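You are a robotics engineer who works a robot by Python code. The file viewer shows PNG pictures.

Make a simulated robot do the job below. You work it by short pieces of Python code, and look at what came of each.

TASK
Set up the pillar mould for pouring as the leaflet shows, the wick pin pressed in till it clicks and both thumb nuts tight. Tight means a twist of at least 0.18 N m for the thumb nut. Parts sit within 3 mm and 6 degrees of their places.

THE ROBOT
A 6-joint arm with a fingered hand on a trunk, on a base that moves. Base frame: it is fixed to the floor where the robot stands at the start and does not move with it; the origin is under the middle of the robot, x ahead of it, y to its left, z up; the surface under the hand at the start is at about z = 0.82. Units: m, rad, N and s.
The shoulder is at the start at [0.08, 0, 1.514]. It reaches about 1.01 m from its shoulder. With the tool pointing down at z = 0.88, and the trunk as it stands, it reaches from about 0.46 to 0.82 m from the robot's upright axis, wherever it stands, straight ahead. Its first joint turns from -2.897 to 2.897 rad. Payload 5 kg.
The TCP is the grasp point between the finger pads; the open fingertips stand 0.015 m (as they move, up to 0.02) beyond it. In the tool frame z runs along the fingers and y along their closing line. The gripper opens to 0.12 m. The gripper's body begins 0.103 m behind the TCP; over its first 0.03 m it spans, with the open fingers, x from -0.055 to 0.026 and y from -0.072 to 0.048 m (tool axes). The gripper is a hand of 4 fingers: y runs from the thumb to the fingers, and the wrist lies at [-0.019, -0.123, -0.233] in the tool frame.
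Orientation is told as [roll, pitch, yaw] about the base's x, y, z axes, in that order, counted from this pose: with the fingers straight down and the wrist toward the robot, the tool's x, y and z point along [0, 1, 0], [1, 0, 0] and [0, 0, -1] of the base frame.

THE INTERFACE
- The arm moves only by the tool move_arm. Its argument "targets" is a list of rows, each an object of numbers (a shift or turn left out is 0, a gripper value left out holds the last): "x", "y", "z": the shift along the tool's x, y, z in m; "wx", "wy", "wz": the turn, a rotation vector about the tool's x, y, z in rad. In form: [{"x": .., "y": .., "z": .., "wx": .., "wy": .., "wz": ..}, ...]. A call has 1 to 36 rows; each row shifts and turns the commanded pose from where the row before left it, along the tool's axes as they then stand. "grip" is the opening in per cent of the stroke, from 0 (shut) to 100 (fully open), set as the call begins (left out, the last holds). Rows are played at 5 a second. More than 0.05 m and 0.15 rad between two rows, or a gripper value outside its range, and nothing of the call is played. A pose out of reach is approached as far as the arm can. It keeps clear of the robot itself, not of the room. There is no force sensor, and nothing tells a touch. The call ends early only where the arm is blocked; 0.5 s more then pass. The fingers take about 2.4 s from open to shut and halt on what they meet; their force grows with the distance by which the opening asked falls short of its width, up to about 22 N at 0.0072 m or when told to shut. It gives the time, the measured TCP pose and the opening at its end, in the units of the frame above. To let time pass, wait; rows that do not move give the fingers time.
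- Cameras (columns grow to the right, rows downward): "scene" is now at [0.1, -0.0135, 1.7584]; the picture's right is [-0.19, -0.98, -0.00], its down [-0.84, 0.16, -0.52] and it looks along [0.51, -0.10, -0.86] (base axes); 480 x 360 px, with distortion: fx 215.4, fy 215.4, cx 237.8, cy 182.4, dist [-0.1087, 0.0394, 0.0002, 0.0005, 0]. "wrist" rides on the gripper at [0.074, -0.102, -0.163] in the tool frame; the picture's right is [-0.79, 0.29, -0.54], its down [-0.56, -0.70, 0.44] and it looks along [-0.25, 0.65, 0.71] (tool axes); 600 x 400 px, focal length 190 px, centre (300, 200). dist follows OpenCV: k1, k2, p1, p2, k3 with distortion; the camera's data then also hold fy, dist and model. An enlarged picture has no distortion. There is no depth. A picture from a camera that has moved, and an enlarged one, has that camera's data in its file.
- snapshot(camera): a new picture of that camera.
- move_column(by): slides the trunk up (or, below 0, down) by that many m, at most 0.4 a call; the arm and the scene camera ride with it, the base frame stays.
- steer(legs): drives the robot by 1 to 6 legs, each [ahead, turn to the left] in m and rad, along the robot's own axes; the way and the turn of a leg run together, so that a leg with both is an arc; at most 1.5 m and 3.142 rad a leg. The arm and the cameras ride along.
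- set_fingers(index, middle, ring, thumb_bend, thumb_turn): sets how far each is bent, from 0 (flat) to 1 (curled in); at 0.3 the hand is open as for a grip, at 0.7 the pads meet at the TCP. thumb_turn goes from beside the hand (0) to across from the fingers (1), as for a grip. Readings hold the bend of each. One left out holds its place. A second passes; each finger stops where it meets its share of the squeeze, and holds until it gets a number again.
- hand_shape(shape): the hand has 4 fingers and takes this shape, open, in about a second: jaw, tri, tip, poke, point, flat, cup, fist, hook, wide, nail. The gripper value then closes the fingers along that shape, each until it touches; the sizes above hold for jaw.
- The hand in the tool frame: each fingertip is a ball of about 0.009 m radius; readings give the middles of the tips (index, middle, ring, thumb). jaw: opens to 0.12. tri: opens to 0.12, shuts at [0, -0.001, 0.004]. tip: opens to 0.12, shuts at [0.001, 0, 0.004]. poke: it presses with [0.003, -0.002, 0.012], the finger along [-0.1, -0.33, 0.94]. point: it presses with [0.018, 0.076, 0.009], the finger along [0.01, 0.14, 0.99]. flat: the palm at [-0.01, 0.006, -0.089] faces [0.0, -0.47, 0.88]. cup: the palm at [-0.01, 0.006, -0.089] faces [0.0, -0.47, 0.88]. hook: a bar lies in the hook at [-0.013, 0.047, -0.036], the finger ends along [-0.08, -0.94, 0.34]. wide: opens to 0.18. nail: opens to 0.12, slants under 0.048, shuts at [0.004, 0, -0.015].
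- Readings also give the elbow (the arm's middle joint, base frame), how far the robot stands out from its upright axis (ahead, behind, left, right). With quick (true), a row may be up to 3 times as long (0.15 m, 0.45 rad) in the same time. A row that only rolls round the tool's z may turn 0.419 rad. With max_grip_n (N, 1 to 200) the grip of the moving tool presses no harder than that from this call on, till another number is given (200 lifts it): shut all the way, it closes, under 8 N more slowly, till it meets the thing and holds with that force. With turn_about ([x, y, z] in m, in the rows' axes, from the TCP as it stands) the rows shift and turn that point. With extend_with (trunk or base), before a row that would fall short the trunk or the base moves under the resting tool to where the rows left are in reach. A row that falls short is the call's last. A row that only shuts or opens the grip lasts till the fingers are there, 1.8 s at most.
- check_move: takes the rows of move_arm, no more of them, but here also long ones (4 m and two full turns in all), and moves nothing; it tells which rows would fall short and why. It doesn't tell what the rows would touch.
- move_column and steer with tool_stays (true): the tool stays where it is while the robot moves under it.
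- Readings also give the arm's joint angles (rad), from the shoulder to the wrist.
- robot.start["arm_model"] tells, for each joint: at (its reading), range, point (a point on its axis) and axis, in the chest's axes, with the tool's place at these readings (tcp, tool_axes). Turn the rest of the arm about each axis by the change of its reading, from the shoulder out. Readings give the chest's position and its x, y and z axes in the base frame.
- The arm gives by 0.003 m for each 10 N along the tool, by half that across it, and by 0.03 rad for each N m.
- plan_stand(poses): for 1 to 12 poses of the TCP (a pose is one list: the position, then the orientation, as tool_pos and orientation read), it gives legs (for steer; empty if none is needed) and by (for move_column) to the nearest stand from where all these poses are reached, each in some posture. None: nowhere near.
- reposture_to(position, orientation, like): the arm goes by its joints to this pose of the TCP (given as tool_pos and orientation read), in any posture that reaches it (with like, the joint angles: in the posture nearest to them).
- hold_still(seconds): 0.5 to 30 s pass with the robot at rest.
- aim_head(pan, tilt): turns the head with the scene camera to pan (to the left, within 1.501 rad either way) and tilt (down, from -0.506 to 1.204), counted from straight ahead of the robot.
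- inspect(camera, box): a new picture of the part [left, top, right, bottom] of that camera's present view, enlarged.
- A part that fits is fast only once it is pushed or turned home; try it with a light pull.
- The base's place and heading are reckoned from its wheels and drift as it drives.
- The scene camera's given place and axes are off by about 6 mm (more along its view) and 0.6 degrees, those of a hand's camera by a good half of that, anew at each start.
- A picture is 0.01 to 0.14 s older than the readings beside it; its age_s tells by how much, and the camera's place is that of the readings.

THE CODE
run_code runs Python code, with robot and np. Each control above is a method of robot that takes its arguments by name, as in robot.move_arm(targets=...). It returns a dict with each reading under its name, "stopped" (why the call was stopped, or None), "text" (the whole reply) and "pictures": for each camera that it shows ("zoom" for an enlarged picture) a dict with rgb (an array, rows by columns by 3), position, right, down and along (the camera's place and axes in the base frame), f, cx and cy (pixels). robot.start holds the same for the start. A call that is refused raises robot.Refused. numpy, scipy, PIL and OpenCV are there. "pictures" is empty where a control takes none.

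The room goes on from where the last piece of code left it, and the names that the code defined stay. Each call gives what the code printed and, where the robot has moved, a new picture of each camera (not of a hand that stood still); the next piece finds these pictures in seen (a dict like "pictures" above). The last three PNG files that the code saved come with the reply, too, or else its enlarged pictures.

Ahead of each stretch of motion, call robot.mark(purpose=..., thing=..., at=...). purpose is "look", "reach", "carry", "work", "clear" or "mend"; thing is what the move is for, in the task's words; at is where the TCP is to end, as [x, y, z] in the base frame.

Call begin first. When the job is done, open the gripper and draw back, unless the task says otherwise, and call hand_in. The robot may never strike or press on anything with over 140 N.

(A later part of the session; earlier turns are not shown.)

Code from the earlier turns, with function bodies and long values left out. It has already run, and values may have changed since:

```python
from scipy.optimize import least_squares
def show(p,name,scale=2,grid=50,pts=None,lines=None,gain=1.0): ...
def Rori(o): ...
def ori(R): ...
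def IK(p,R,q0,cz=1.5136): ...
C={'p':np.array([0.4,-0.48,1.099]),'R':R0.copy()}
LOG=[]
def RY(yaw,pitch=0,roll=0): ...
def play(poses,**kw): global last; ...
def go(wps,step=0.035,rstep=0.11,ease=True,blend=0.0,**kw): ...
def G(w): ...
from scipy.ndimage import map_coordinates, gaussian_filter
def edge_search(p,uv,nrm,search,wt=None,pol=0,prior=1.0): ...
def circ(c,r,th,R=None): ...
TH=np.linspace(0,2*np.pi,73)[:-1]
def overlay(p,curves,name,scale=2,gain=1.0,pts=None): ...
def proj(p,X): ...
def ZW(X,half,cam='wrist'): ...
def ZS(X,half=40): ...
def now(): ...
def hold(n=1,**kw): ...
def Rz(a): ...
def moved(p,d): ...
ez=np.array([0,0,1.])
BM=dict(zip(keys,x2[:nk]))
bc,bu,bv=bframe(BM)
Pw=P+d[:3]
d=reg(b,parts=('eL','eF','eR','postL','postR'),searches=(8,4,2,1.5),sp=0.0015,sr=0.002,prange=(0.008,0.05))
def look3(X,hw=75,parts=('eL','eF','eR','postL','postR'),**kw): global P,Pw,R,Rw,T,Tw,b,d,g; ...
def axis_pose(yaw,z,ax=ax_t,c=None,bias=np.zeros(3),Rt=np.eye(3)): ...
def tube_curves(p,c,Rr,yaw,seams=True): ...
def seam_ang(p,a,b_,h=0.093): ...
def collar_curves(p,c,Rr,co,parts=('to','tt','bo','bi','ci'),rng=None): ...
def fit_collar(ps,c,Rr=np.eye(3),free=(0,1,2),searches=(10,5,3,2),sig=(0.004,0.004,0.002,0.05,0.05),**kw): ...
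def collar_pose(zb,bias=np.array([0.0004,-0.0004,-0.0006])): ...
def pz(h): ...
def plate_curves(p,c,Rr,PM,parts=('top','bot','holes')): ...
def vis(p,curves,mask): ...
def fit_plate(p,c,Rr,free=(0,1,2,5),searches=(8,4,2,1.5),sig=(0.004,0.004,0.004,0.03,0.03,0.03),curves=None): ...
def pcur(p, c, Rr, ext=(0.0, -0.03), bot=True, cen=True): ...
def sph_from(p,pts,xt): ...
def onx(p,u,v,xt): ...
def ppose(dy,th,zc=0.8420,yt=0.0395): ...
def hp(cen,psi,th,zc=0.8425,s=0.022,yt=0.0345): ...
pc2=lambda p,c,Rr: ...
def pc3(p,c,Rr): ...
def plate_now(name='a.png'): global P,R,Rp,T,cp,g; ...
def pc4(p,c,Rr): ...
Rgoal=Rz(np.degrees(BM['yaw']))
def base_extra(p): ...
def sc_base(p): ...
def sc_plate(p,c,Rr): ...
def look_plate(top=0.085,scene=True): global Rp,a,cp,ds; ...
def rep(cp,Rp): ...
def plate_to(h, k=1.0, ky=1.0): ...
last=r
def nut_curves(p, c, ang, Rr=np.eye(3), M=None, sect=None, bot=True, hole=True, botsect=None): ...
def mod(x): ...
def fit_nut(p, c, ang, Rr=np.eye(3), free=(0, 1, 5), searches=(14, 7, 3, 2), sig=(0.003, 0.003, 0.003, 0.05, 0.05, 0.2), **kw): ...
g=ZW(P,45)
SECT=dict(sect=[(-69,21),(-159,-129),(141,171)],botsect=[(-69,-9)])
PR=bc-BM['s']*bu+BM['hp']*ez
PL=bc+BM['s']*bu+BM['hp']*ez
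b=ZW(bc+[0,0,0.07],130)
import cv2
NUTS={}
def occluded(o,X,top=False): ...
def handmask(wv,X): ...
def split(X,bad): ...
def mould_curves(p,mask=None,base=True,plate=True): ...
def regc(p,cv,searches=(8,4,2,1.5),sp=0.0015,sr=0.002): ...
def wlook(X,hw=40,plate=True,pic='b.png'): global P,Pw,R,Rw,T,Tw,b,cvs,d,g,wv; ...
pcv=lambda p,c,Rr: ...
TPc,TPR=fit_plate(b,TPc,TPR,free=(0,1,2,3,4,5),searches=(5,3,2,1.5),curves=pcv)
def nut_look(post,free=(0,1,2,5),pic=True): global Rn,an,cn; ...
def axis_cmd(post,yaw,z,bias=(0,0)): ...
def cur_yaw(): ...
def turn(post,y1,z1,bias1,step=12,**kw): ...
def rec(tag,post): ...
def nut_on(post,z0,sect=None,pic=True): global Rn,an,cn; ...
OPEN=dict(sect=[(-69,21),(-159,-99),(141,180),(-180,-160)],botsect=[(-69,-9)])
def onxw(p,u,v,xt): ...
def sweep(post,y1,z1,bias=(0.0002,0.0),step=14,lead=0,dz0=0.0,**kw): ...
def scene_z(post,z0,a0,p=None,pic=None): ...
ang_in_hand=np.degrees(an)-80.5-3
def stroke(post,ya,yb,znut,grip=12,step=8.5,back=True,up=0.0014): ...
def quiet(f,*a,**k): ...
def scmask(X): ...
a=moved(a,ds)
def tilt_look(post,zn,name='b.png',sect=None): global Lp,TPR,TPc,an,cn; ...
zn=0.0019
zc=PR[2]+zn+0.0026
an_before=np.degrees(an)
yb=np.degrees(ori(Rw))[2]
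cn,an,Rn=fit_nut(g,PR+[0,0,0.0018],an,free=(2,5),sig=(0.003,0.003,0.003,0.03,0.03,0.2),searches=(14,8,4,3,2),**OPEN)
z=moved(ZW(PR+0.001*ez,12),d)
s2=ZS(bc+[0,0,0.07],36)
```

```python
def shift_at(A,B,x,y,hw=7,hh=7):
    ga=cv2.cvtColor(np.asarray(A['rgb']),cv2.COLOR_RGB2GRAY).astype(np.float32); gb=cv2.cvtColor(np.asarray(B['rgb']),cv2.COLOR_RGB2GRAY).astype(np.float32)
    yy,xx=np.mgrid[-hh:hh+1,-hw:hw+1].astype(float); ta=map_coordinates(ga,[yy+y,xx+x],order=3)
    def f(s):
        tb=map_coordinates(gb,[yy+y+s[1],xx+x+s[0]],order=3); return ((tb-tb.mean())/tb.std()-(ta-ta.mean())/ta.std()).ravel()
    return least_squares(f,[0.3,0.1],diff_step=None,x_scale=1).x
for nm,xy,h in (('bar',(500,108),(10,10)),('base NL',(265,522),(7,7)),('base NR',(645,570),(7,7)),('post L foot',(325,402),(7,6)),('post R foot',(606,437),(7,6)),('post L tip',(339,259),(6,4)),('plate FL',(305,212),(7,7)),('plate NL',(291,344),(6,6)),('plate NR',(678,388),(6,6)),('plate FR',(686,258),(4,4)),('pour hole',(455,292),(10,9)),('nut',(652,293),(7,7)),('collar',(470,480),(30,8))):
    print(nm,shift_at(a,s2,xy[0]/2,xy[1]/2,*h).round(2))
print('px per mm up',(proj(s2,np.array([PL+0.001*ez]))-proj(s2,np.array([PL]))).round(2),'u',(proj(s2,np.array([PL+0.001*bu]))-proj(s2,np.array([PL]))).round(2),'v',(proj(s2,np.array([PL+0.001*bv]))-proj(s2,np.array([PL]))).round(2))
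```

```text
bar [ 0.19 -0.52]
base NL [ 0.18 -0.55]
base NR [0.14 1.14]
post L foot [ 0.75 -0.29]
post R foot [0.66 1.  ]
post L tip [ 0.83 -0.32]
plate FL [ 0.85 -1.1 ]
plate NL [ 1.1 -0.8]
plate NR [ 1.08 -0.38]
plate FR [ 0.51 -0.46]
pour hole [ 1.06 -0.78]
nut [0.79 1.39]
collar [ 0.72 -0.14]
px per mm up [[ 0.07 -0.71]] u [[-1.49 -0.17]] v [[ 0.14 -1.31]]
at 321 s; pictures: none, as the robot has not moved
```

```python
def move_model(piv,deg,sh=np.zeros(3)):
    global bc,bu,bv,PL,PR,TPc,TPR,Rgoal
    Q=Rz(deg); f=lambda X:piv+Q@(X-piv)+sh
    bc=f(bc); bu=Q@bu; bv=Q@bv; PL=f(PL); PR=f(PR); TPc=f(TPc); TPR=Q@TPR; Rgoal=Q@Rgoal
    for k in NUTS: NUTS[k]=f(NUTS[k])
    BM['cx'],BM['cy']=bc[0],bc[1]; BM['yaw']+=np.radians(deg)
NUTS['R']=PR+[0,0,0.0017]
move_model(bc+BM['a']*bu-BM['b']*bv,-0.52); TPc=np.r_[bc[:2],bc[2]+0.1003]; TPR=Rgoal.copy(); print(bc,PL,PR)
angR=np.degrees(an)-0.52
n2=np.array([0.7210,0.1274,0.8466]); yw=22.8
robot.mark(purpose='clear',thing='thumb nut',at=list(C['p']+[0,0,0.04]))
go([(C['p']+[0,0,0.04],C['R'])],step=0.022,ease=False)
robot.mark(purpose='reach',thing='thumb nut',at=[n2[0],n2[1],0.847])
go([(np.array([0.56,-0.13,1.02]),RY(62)),(np.r_[n2[:2]-[0.01,0.02],0.94],RY(yw+3)),(np.r_[n2[:2],0.872],RY(yw))],step=0.038,blend=0.05,grip=G(0.038),max_grip_n=12)
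P,R=now(); g=ZW(n2,40)
cn,an,Rn=fit_nut(g,n2,np.radians(7.8),free=(0,1,2,5),searches=(20,10,5,3,2),sect=[(-180,15),(120,180)])
overlay(g,fit_nut.cv,'a.png'); print((cn-P)@R*1000)
```

```text
[ 0.5138 -0.1972  0.8483] [ 0.53   -0.1481  0.9612] [ 0.4977 -0.2464  0.9612]
t 321.2 stopped None 
 pos [ 0.4971 -0.2478  0.9782] cmd [ 0.4989 -0.2478  1.005 ] ori [-0.11 -0.52 80.1 ] cmd [ 0.  -0.1 80.5] 
 w 0.0339 bend [0.59, 0.59, 0.95, 0.58, 1.0] q [0.733, 0.464, 0.0, 1.239, 0.606, -2.009, -1.955] chest [-0.0004, -0.0008, 1.5491] 
 tips [[0.0111, 0.0252, 0.0051], [-0.0112, 0.0253, 0.0052], [-0.033, -0.0084, -0.0664], [0.0002, -0.0269, 0.0023]]
t 324.6 stopped None 
 pos [0.7211 0.1272 0.8465] cmd [0.721  0.1274 0.872 ] ori [ 0.4  -0.34 22.23] cmd [ 0.   0.  22.8] 
 w 0.0381 bend [0.57, 0.57, 0.95, 0.57, 1.0] q [-0.115, 0.475, 0.0, 0.831, 0.265, -0.691, -0.424] chest [-0.0013, 0.0004, 1.5498] 
 tips [[0.0108, 0.0284, 0.0054], [-0.0113, 0.0278, 0.0048], [-0.033, -0.0084, -0.0664], [-0.0003, -0.0293, 0.0032]]
 true~ [0.7213 0.1262 0.8468] [ 0.33 -0.36 22.16]  err [  0.3349  -1.1973 -25.1568]
 nut [0.7213 0.1271 0.8468] ang 7.61 n [0. 0. 1.] 0.28 96 [0.11 0.02 0.14 6.93]
[0.8571 0.2619 0.0825]
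at 325 s; pictures: scene, wrist, a.png
```

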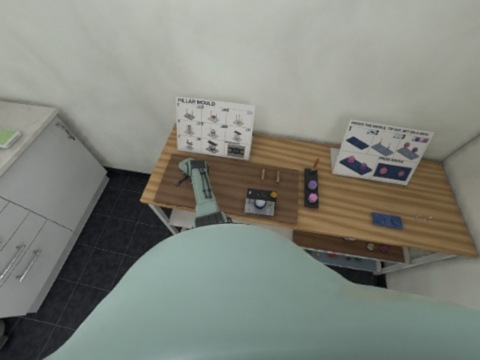

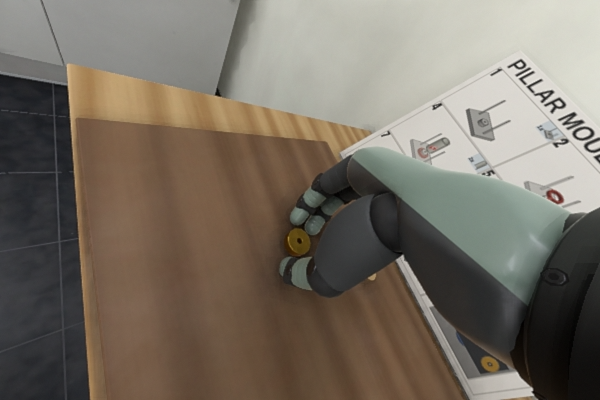

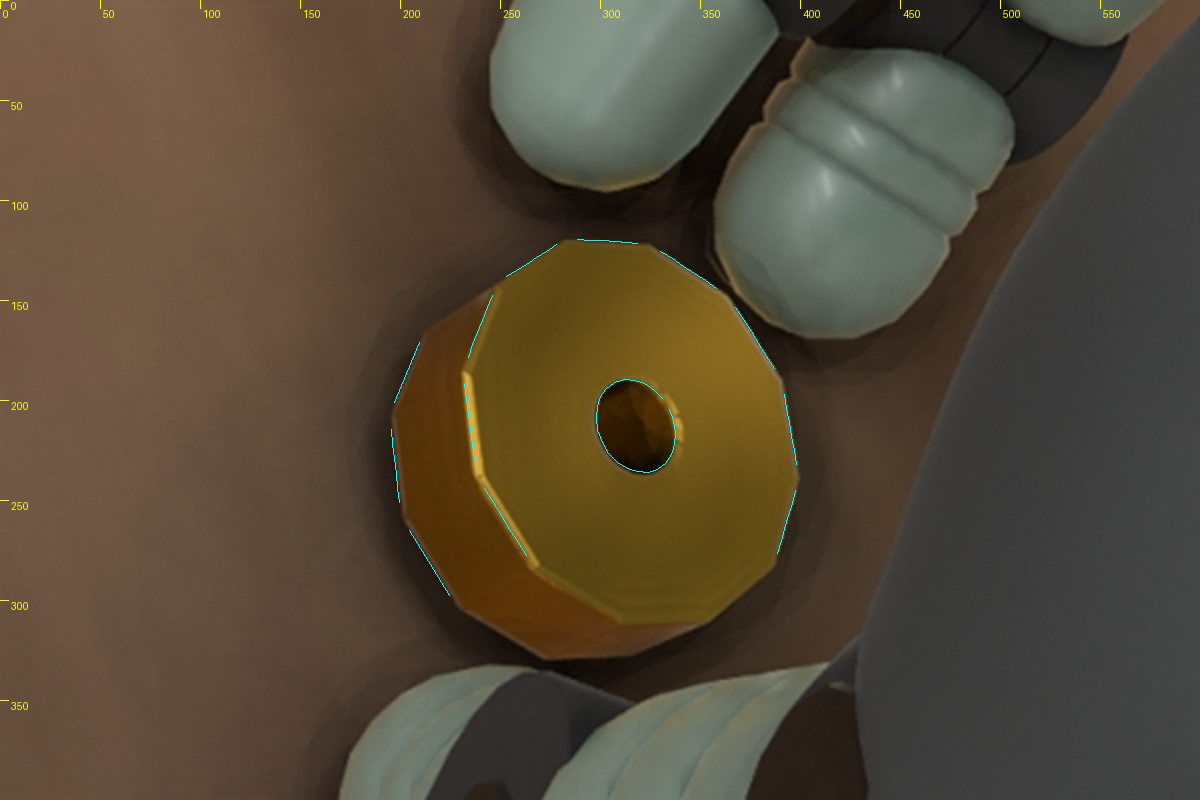

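```python
print(LOG[-2][2]['text'][:700])
pa,Ra,ra=LOG[-2]; Rt_=Rori(ra['orientation']); pt_=np.array(ra['tool_pos'])
pe=pt_+Rt_@Ra.T@(C['p']-pa); Re=Rt_@Ra.T@C['R']; print('predicted',pe,np.degrees(ori(Re)),'read',last['tool_pos'],np.degrees(last['orientation']))
s3=ZS(bc+[0,0,0.07],36); show(s3,'c.png',2,gain=1.4)
for nm,xy,h in (('bar',(500,108),(10,10)),('base NL',(265,522),(7,7)),('base NR',(645,570),(7,7)),('post L foot',(325,402),(7,6)),('post R foot',(606,437),(7,6)),('post L tip',(339,259),(6,4)),('plate FL',(305,212),(7,7)),('plate NL',(291,344),(6,6)),('plate NR',(678,388),(6,6)),('plate FR',(686,258),(4,4)),('pour hole',(455,292),(10,9)),('nut',(652,293),(7,7)),('collar',(470,480),(30,8))):
    print(nm,shift_at(s2,s3,xy[0]/2,xy[1]/2,*h).round(2))
```

```text
t: 321.2
tool_pos: [0.4971, -0.2478, 0.9782]
orientation: [-0.002, -0.009, 1.398]
width: 0.0339
shape: tri
bend: [0.59, 0.59, 0.95, 0.58, 1.0]
fingertips: [[0.0111, 0.0252, 0.0051], [-0.0112, 0.0253, 0.0052], [-0.033, -0.0084, -0.0664], [0.0002, -0.0269, 0.0023]]
joint angles: [0.733, 0.464, 0.0, 1.239, 0.606, -2.009, -1.955]
elbow: [0.2419, -0.1455, 1.2034]
out of reach, approached as far as the arm can: row 1 (row 1: joint 5 at its end (1 is at the shoulder); short by 0.007 m and 0.0 rad)
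joints allow a turn about the tool's z of: [3.665, 0.0]
trunk travel left (down, up): [-0.829, 0.011]
robot x, y, heading: [-0.0024, -0.0015, 0.003]
stands out: [0.559, 0.296, 0.338, 0.44]
chest position:
predicted [0.7222 0.1268 0.8484] [ 0.2901 -0.319  22.3981] read [0.7211, 0.1272, 0.8465] [ 0.4011 -0.3438 22.2308]
bar [-0.33 -0.41]
base NL [-0.22 -0.53]
base NR [-0.47 -0.68]
post L foot [-0.25 -0.48]
post R foot [-0.39 -0.5 ]
post L tip [-0.2  -0.47]
plate FL [-0.37 -0.35]
plate NL [-0.22 -0.42]
plate NR [-0.43 -0.8 ]
plate FR [-0.46 -0.58]
pour hole [-0.42 -0.43]
nut [-0.49 -0.77]
collar [-0.38 -0.48]
at 325 s; pictures: c.png
```

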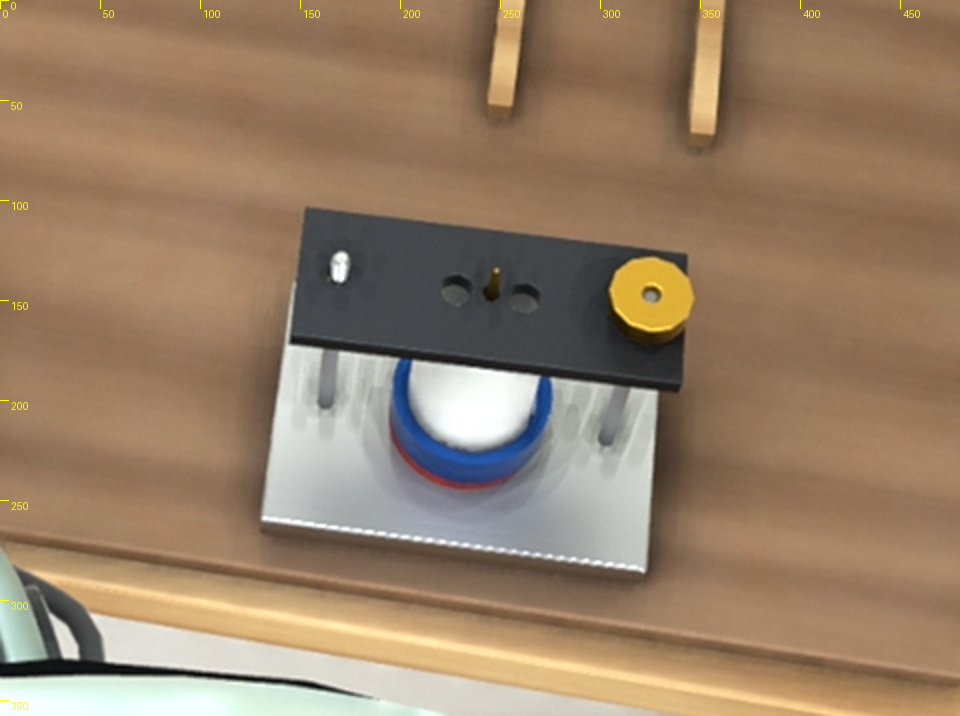

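```python
C['p']=np.array([0.7214,0.1270,0.8468]); C['R']=Rori(np.radians([0.33,-0.33,22.3]))
_play0=play
def play(poses,**kw):
    r=_play0(poses,**kw)
    if 'out of reach' in r['text'] or r['stopped']:
        C['p']=np.array(r['tool_pos']); C['R']=Rori(r['orientation']); raise RuntimeError('fell short / stopped: '+r['text'][:900])
    return r
go([(C['p']+[0,0,0.0005]+0.0004*C['R'][:,0]-0.0006*C['R'][:,1],C['R'])],grip=G(0.010),max_grip_n=12); hold(2)
robot.mark(purpose='carry',thing='thumb nut',at=list(PL+[0,0,0.006]))
Rh=RY(72,-0.1); ln=np.array([0.00085,0.00175,0.00045]); Ph=PL+[0,0,0.014+0.0045+0.001]-Rh@ln
qq=np.array(last['joint angles'])
for p_,y_ in ((np.r_[C['p'][:2],0.90],25),(np.array([0.60,-0.06,1.0]),50),(Ph+[0,0,0.012],68),(Ph,72)):
    qq,e=IK(p_,RY(y_),qq,1.549); print(qq.round(2),round(e*1000,2))
go([(np.r_[C['p'][:2],0.90],RY(25)),(np.array([0.60,-0.06,1.0]),RY(50)),(Ph+[0,0,0.012],RY(68)),(Ph,Rh)],step=0.032,blend=0.025)
ang_in_hand=-15.0
nut_look(PL)
overlay(b,cvs,'b.png',gain=1.4)
```

```text
t 326.1 stopped None 
 pos [0.7207 0.127  0.8463] cmd [0.7207 0.1271 0.8473] ori [ 0.17 -0.4  22.29] cmd [ 0.33 -0.33 22.3 ] 
 w 0.0207 bend [0.64, 0.65, 0.99, 0.62, 1.0] q [-0.115, 0.471, 0.0, 0.838, 0.265, -0.693, -0.424] chest [0.0002, -0.0001, 1.5497] 
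 tips [[0.0115, 0.017, 0.0045], [-0.0114, 0.0167, 0.0038], [-0.0325, -0.0073, -0.0732], [-0.0005, -0.0214, 0.0029]]
t 326.7 stopped None 
 pos [0.7206 0.127  0.8463] cmd [0.7207 0.1271 0.8473] ori [ 0.17 -0.4  22.29] cmd [ 0.33 -0.33 22.3 ] 
 w 0.0207 bend [0.64, 0.65, 1.0, 0.62, 1.0] q [-0.115, 0.471, 0.0, 0.838, 0.265, -0.693, -0.424] chest [0.0001, -0.0002, 1.5497] 
 tips [[0.0115, 0.017, 0.0045], [-0.0114, 0.0167, 0.0038], [-0.0328, -0.0061, -0.0768], [-0.0005, -0.0214, 0.0029]]
[-0.11  0.43  0.    1.08  0.25 -0.9  -0.43] 0.0
[ 0.35  0.28  0.    1.59  0.6  -1.61 -1.12] 0.0
[ 0.57  0.32  0.    1.52  0.67 -1.89 -1.56] 0.0
[ 0.57  0.33  0.    1.46  0.66 -1.9  -1.64] 0.0
t 330.2 stopped None 
 pos [ 0.5308 -0.1482  0.9809] cmd [ 0.5303 -0.15    0.9812] ori [ 0.    0.11 72.42] cmd [ 0.  -0.1 72. ] 
 w 0.0185 bend [0.64, 0.65, 1.0, 0.63, 1.0] q [0.559, 0.335, 0.0, 1.456, 0.661, -1.897, -1.637] chest [0.0014, 0.0001, 1.5493] 
 tips [[0.0109, 0.0176, 0.0047], [-0.0115, 0.0168, 0.0039], [-0.0322, -0.0052, -0.0774], [-0.0007, -0.0213, 0.0028]]
 reg [ 0.21  0.81 -0.03  2.77 -0.49  1.02] 0.23 171
 Pw-cmd [ 1.38  1.24 -0.  ] ori [ 0.08 -0.17 72.33]
 nut [ 0.5326 -0.1477  0.9791] ang 0.67 n [0. 0. 1.] 0.42 66 [ 0.18  0.15  0.31 14.93]
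 in tool [-0.57  1.34  2.08] rel post [ 2.59  0.42 17.87] by hand [ 1.36  1.24 19.5 ] slip 3.3
at 330 s; pictures: scene, wrist, a.png, b.png
```

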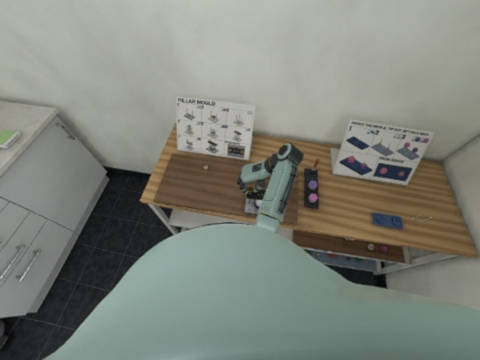

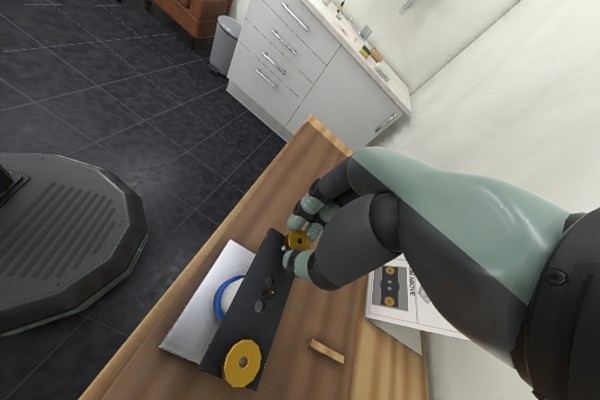

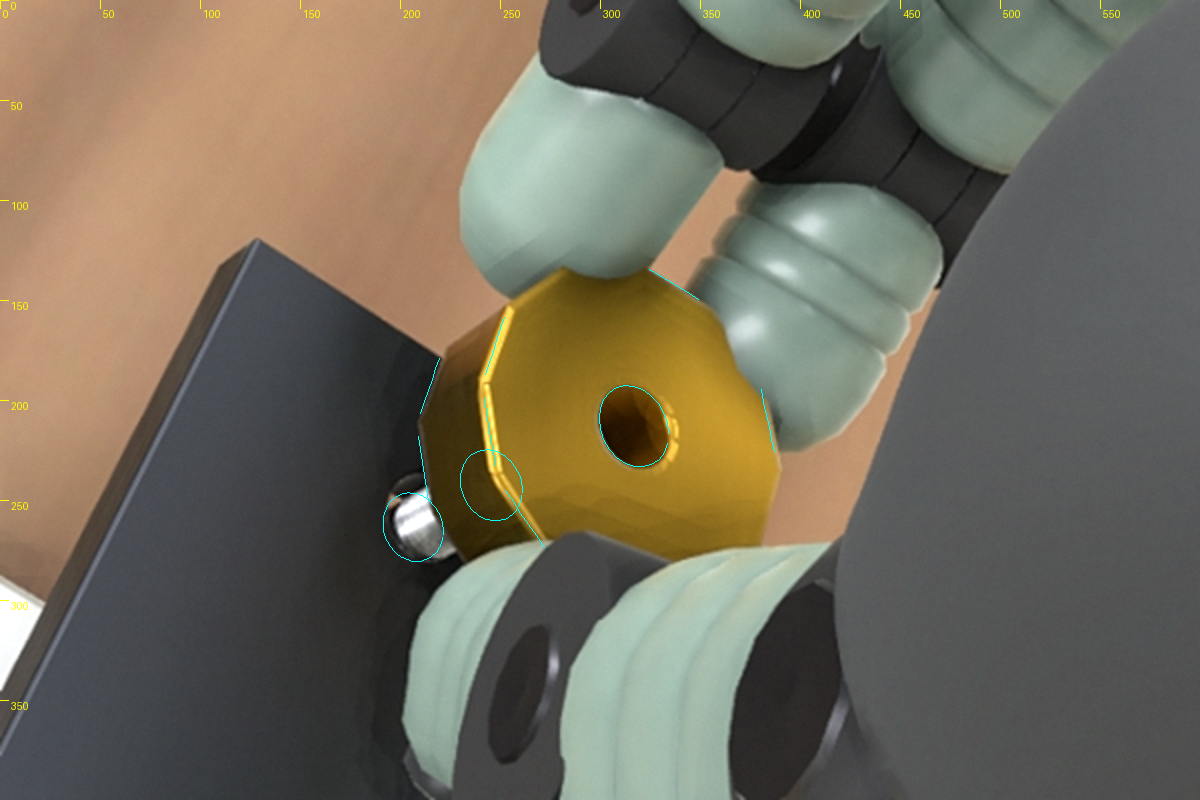

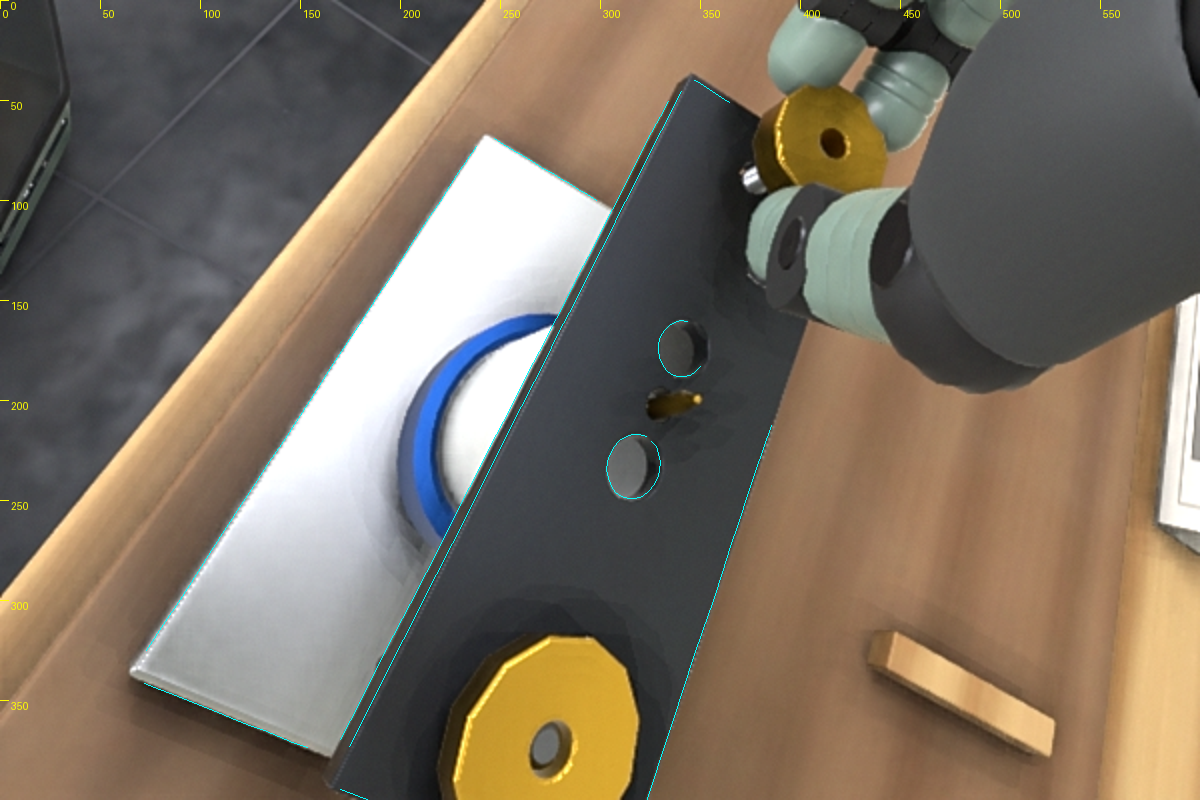

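```python
ln=np.array([0.0003,0.0001,0.0001]); ang_in_hand=-12
def nut_look2(post,pic=True):
    global cn,an,Rn
    quiet(wlook,C['p'],45,pic='b.png' if pic else None)
    a0=np.radians(np.degrees(ori(Rw))[2]+ang_in_hand)
    cn,an,Rn=quiet(fit_nut,g,Pw+Rw@ln,a0,free=(0,1,5),sig=(0.003,0.003,0.003,0.03,0.03,0.1),searches=(10,5,3,2),**SECT)
    print(' Pw-cmd',((Pw-C['p'])*1000).round(2),'in tool',((cn-Pw)@Rw*1000).round(2),'rel post',((cn-post)*1000).round(2),'slip',round(np.degrees(an-a0),1))
    if pic: overlay(g,fit_nut.cv+[circ(post,0.003,TH),circ(post-0.0126*ez,0.003,TH)],'a.png',gain=1.4)
nut_look2(PL,False)
go([(C['p']+PL+[0,0,0.0148]-cn,C['R'])],step=0.003)
nut_look2(PL)
```

```text
Pw-cmd [ 1.4   1.29 -0.03] in tool [0.3  0.11 0.1 ] rel post [ 1.41 -0.44 19.81] slip 5.6
t 331.2 stopped None 
 pos [ 0.5297 -0.1486  0.9754] cmd [ 0.5288 -0.1496  0.9762] ori [-0.06  0.06 72.36] cmd [ 0.  -0.1 72. ] 
 w 0.0185 bend [0.64, 0.65, 1.0, 0.63, 1.0] q [0.562, 0.332, 0.0, 1.447, 0.658, -1.888, -1.648] chest [0.0014, -0.0001, 1.5493] 
 tips [[0.0109, 0.0176, 0.0047], [-0.0115, 0.0168, 0.0039], [-0.0322, -0.0052, -0.0774], [-0.0007, -0.0213, 0.0028]]
 Pw-cmd [ 1.1  -0.05 -0.14] in tool [0.36 0.09 0.1 ] rel post [-0.35 -1.35 14.7 ] slip 6.6
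at 331 s; pictures: scene, wrist, b.png, a.png
```

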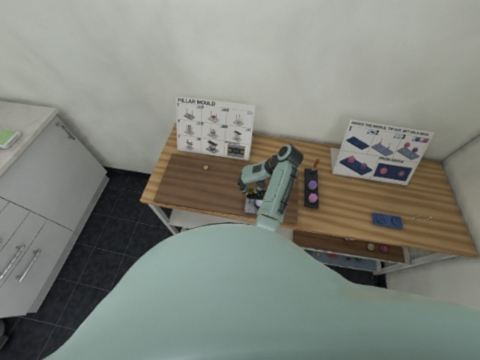

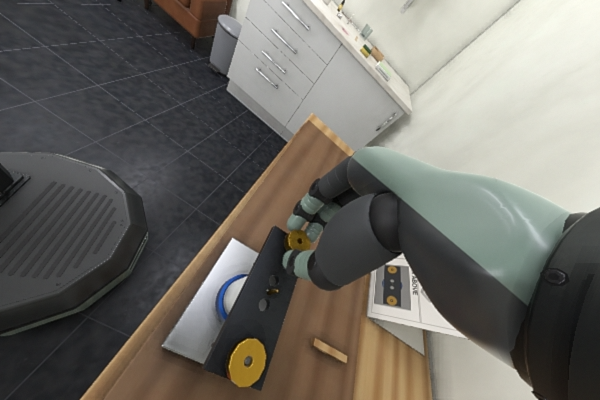

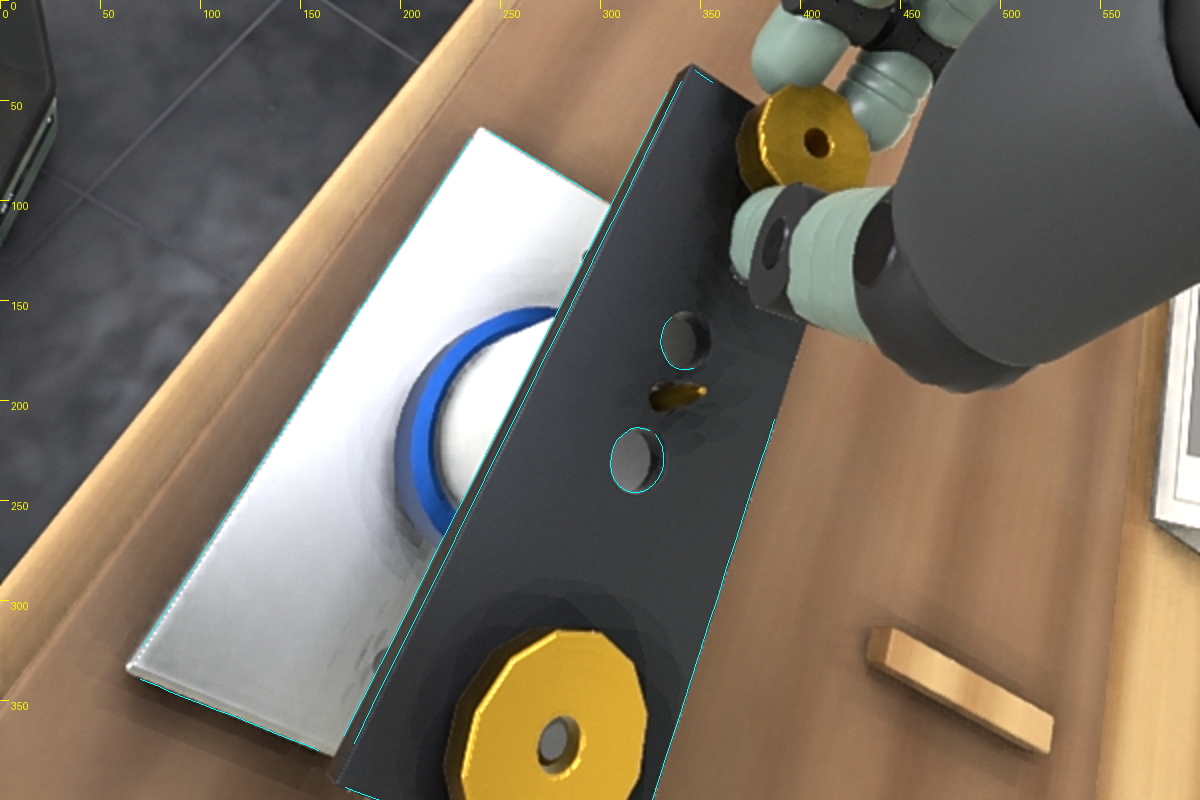

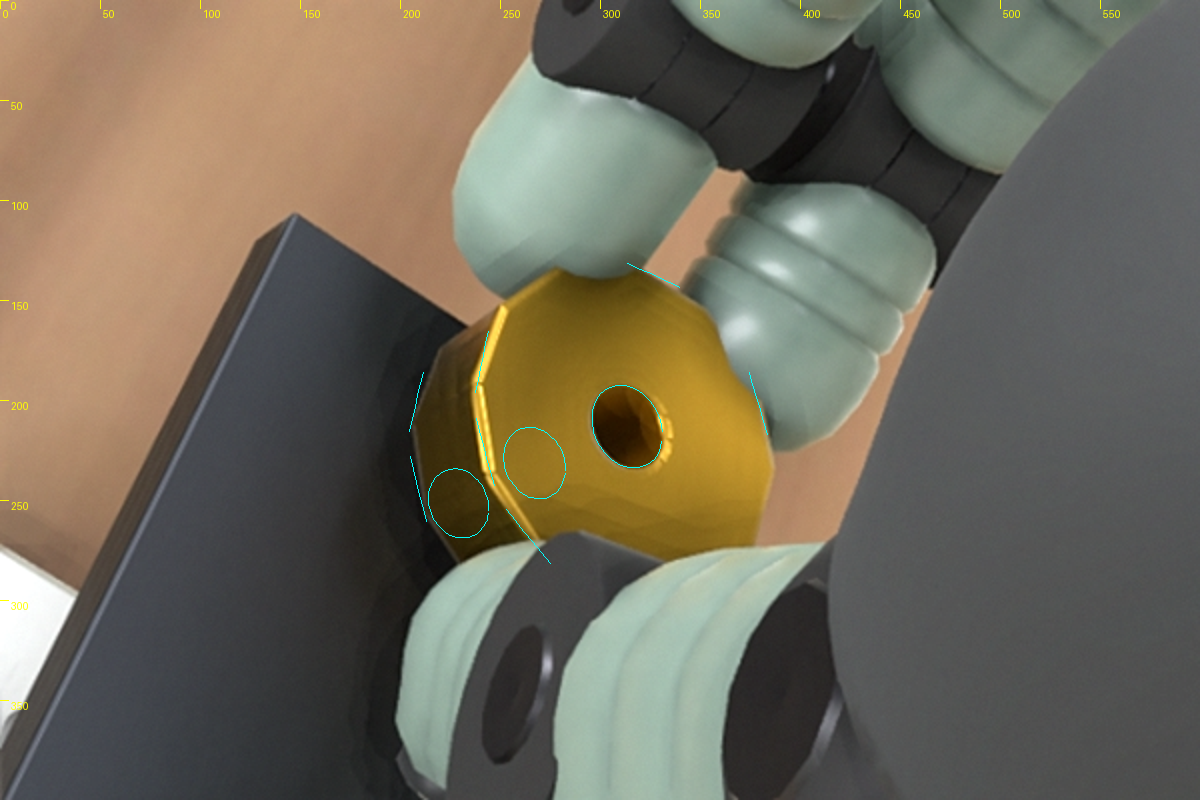

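```python
p1=C['p']+[0.0002,0.0011,0.0]
play([(p1,C['R']),(p1-[0,0,0.0005],C['R']),(p1-[0,0,0.002],C['R']),(p1-[0,0,0.004],C['R'])])
ang_in_hand=-14
nut_look2(PL)
```

```text
t 332.4 stopped None 
 pos [ 0.529  -0.1486  0.9726] cmd [ 0.529  -0.1485  0.9722] ori [-0.06  0.06 72.36] cmd [ 0.  -0.1 72. ] 
 w 0.0185 bend [0.64, 0.65, 1.0, 0.63, 1.0] q [0.56, 0.328, 0.0, 1.438, 0.656, -1.88, -1.653] chest [0.0012, -0.0, 1.5493] 
 tips [[0.0109, 0.0176, 0.0047], [-0.0115, 0.0168, 0.0039], [-0.0322, -0.0052, -0.0774], [-0.0007, -0.0213, 0.0028]]
 Pw-cmd [ 0.71 -0.26  0.34] in tool [0.26 0.14 0.1 ] rel post [-0.44 -0.44 11.17] slip 5.1
at 332 s; pictures: scene, wrist, b.png, a.png
```

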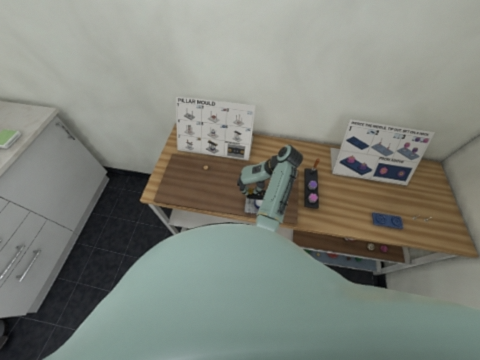

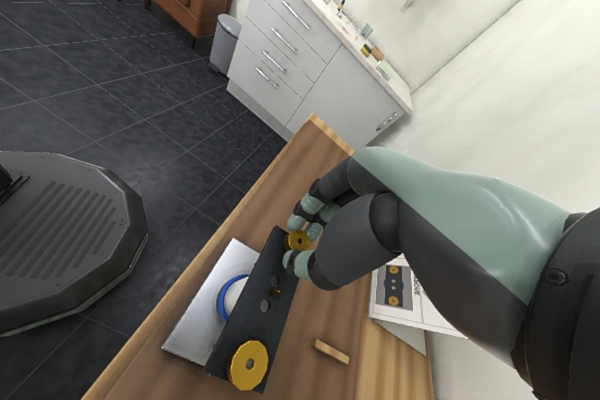

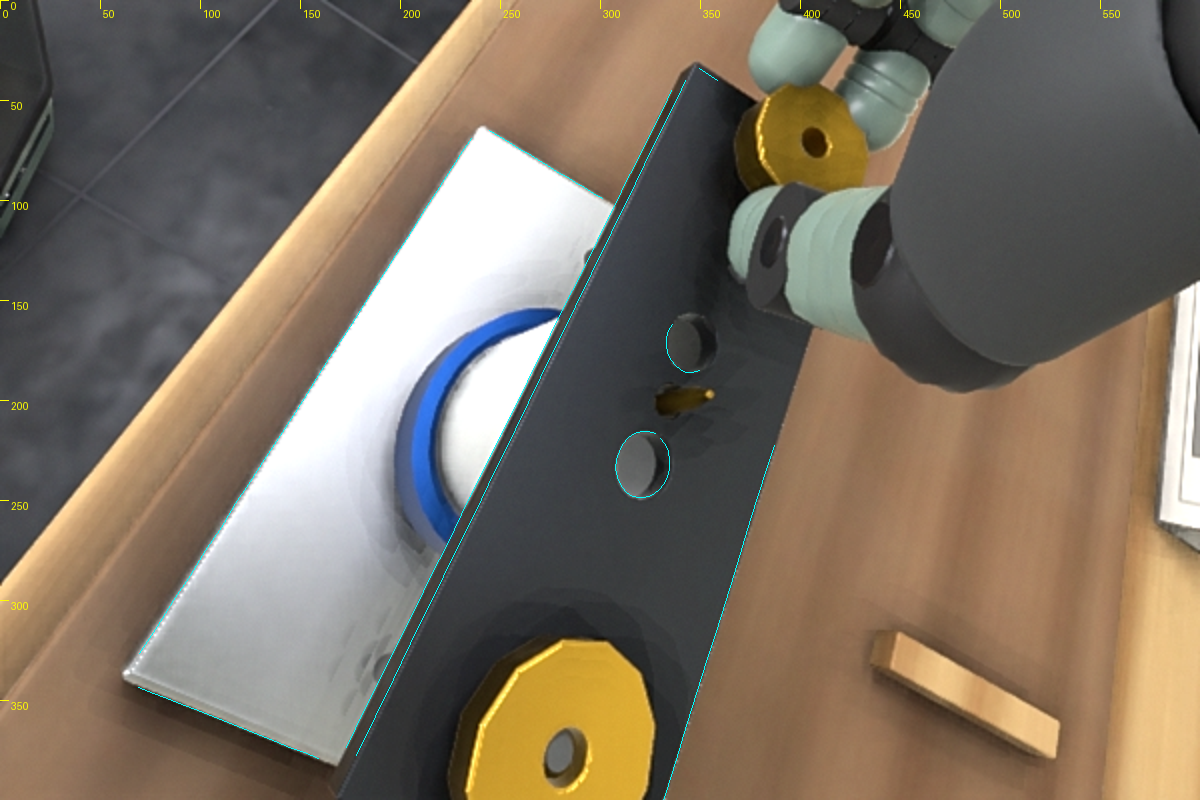

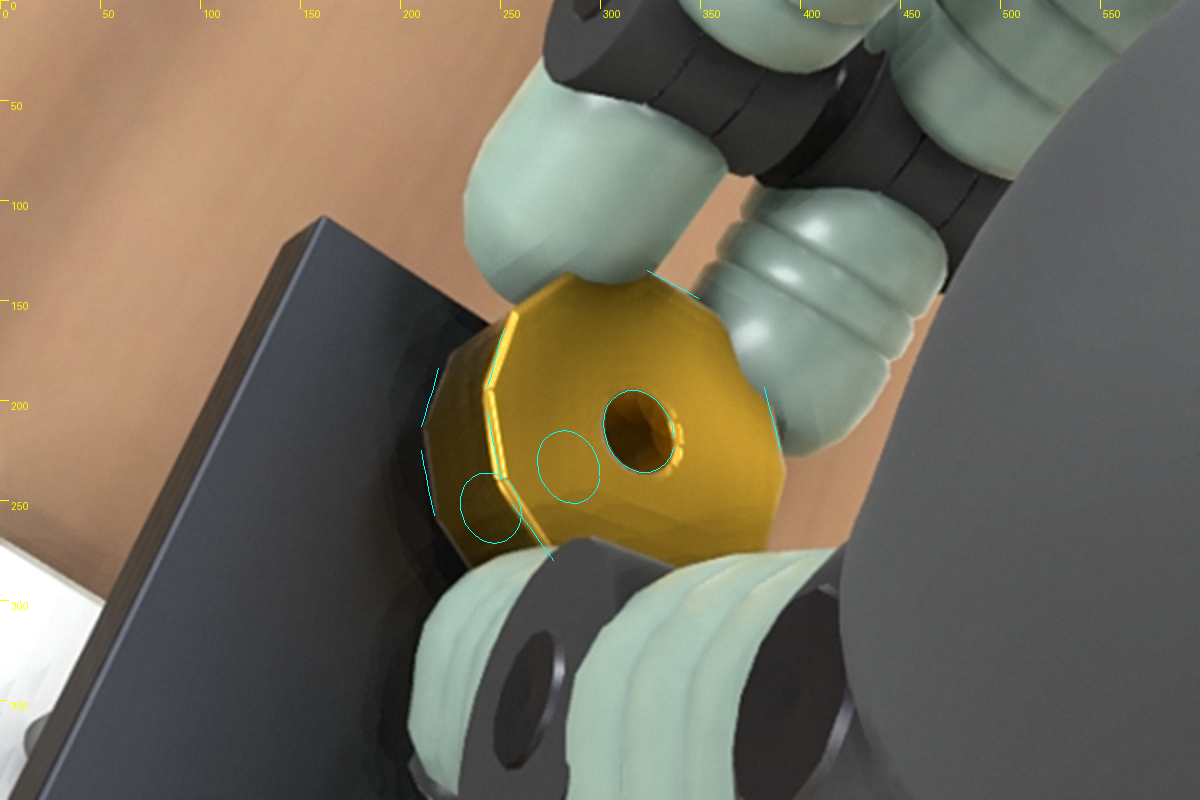

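```python
go([(C['p']+[0.0003,0.0003,-0.0068],C['R'])],step=0.0025)
nut_look2(PL)
cn,an,Rn=fit_nut(g,PL+[0,0,0.006],an,free=(2,5),sig=(0.003,0.003,0.003,0.03,0.03,0.2),searches=(14,8,4,3,2),**SECT); print((cn-PL)*1000,((cn-Pw)@Rw*1000).round(2))
overlay(g,fit_nut.cv,'a.png',gain=1.4)
```

```text
t 333.6 stopped None 
 pos [ 0.5303 -0.1484  0.9666] cmd [ 0.5293 -0.1482  0.9654] ori [-0.06 -0.06 72.36] cmd [ 0.  -0.1 72. ] 
 w 0.0185 bend [0.64, 0.65, 1.0, 0.63, 1.0] q [0.56, 0.33, 0.0, 1.422, 0.654, -1.866, -1.662] chest [-0.0002, -0.0005, 1.5495] 
 tips [[0.0109, 0.0176, 0.0047], [-0.0115, 0.0168, 0.0039], [-0.0322, -0.0052, -0.0774], [-0.0007, -0.0213, 0.0028]]
 Pw-cmd [ 1.01 -0.24  2.54] in tool [-0.08  0.33  0.1 ] rel post [ 0.54 -0.04  6.58] slip 1.6
 nut [ 0.53   -0.1481  0.9682] ang 7.57 n [0. 0. 1.] 1.06 65 [ 0.04 14.86]
[0.     0.     6.9809] [ 0.45  0.2  -0.3 ]
at 334 s; pictures: scene, wrist, b.png, a.png
```

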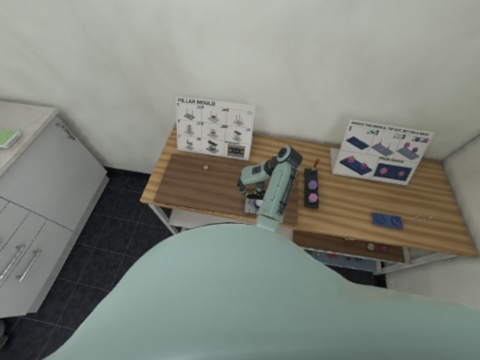

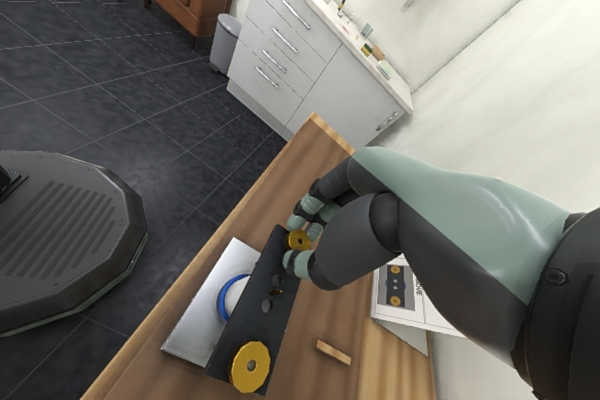

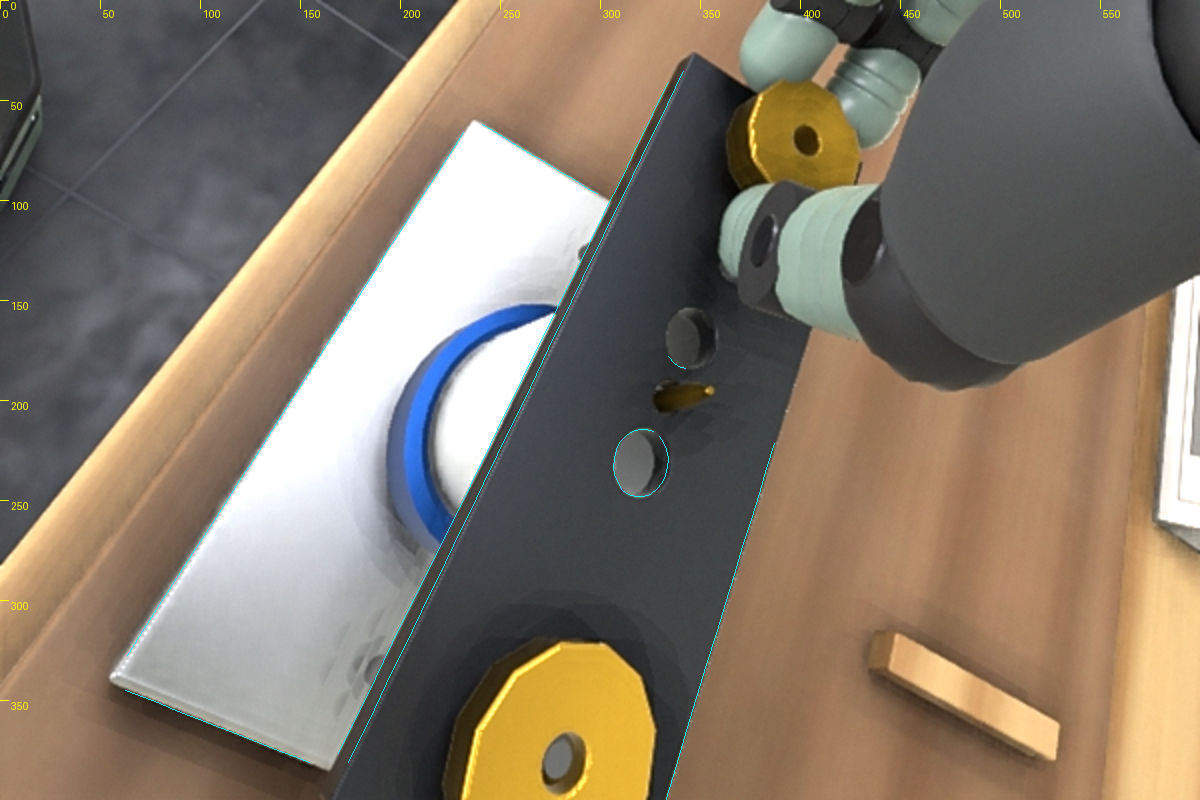

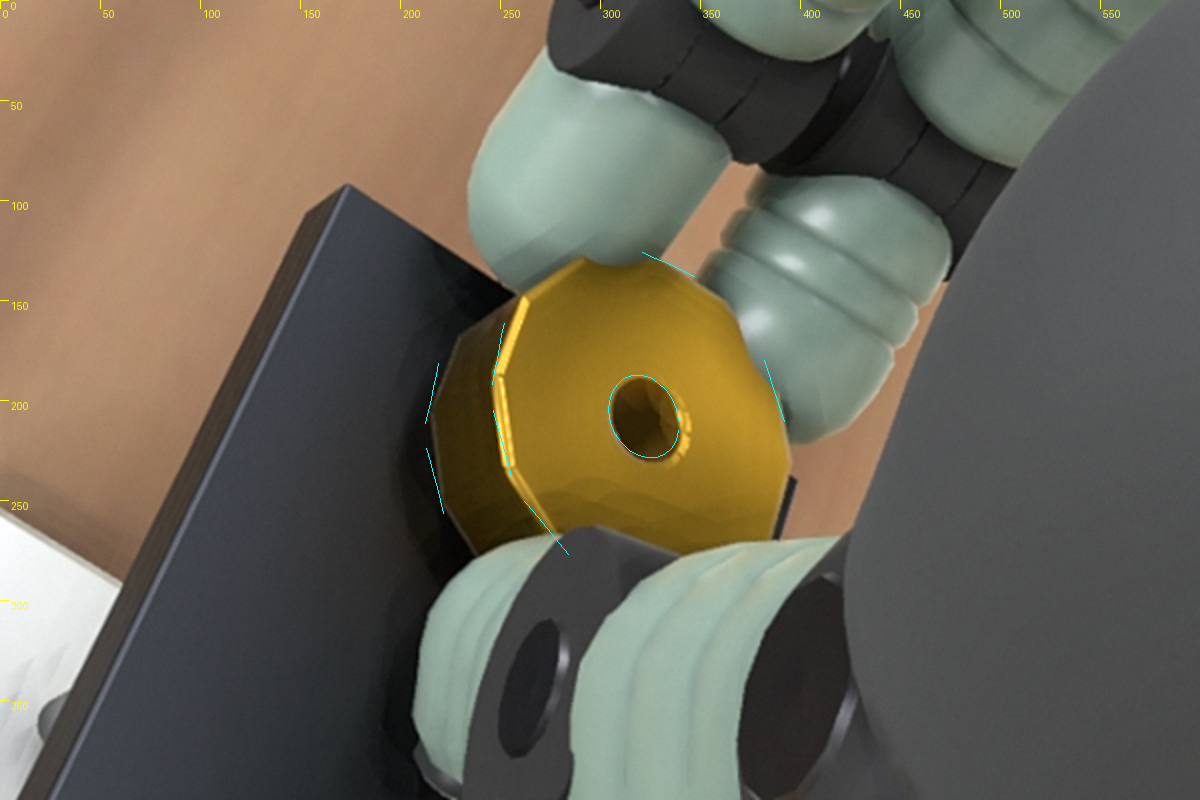

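```python
C['p']=C['p']+[0.0005,0.0,0.0006]; C['R']=Rz(0.35)@C['R']
robot.mark(purpose='work',thing='thumb nut',at=list(C['p']))
ax=np.array([0.0002,0.0003,0.0])
sweep(PL,-113,C['p'][2]-0.0002,bias=(0.0002,0.0),step=8.5,dz0=0.0004)
ax=np.array([0.0002,0.0013,0.0])
sweep(PL,86,PL[2]+0.006+0.0012,step=8.5,lead=1,grip=G(0.033))
OPEN2=dict(sect=[(-69,21),(-159,-99),(141,180),(-180,-160)],botsect=[(-69,-9)])
def open_look(post,zn,pic=True):
    global cn,an,Rn
    quiet(wlook,post,45,pic='b.png' if pic else None)
    best=None
    for a0 in np.radians(np.degrees(ori(Rw))[2]-15+np.array([-10,0,10])):
        c_,a_,_=quiet(fit_nut,g,post+[0,0,zn],a0,free=(0,1,5),sig=(0.002,0.002,0.003,0.03,0.03,0.2),searches=(14,8,4,2),**OPEN2)
        sc=np.mean(np.concatenate([np.linalg.norm(edge_search(g,uv,nn,2.0)[0]-uv,axis=1) for X in fit_nut.cv for uv in [proj(g,X)] for t_ in [np.gradient(uv,axis=0)] for nn in [np.stack([t_[:,1],-t_[:,0]],-1)/np.linalg.norm(t_,axis=1)[:,None]]]))
        if best is None or sc<best[0]: best=(sc,c_,a_,fit_nut.cv)
    _,c_,an,cv=best
    # slide the fitted centre along its ray to the post's axis
    o=g['position']; dv=c_-o; s=((post-o)[:2]@dv[:2])/(dv[:2]@dv[:2]); cn=o+s*dv
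    print('t',last['t'],'nut over tip',round(float((cn-post)[2]*1000),2),'side',((cn-post)[:2]*1000).round(2),'angle',round(float(np.degrees(an)%30),1),'in hand',round(float((np.degrees(an)-np.degrees(ori(Rw))[2])%30-15),1),'in tool',((cn-Pw)@Rw*1000).round(1),'Pw-cmd',((Pw-C['p'])*1000).round(1),'reg',(d*1000).round(1))
    if pic: overlay(g,cv+[circ(post,0.002,TH)],'a.png',gain=1.4)
    return (cn-post)[2]
z1=open_look(PL,0.006)
```

```text
t 338.8 stopped None 
 pos [ 0.5294 -0.1487  0.9661] cmd [ 0.5297 -0.1478  0.9658] ori [   0.29   -0.4  -113.22] cmd [   0.    -0.1 -113. ] 
 w 0.0197 bend [0.65, 0.65, 1.0, 0.62, 1.0] q [0.052, 0.257, 0.0, 1.525, -0.661, -1.948, 1.724] chest [0.0, -0.0004, 1.5494] 
 tips [[0.0109, 0.0166, 0.005], [-0.0104, 0.0165, 0.0039], [-0.0322, -0.0052, -0.0774], [0.0002, -0.0214, 0.0034]]
t 345.3 stopped None 
 pos [ 0.5294 -0.15    0.9671] cmd [ 0.5299 -0.1494  0.9684] ori [ 0.06  0.23 85.83] cmd [ 0.  -0.1 86. ] 
 w 0.0351 bend [0.59, 0.59, 0.95, 0.58, 1.0] q [0.536, 0.398, 0.0, 1.323, 0.618, -1.967, -1.862] chest [0.0002, -0.0007, 1.5494] 
 tips [[0.0113, 0.0245, 0.0051], [-0.0104, 0.0247, 0.0043], [-0.0326, -0.0079, -0.0664], [-0.0002, -0.0272, 0.0033]]
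t 345.3 nut over tip 6.01 side [ 0.55 -0.47] angle 25.0 in hand 14.2 in tool [-1.1  2.3  0.7] Pw-cmd [-0.6 -1.4 -0.4] reg [ 0.4  1.5  0.1  1.9  0.9 -2.3]
at 345 s; pictures: scene, wrist, b.png, a.png
```

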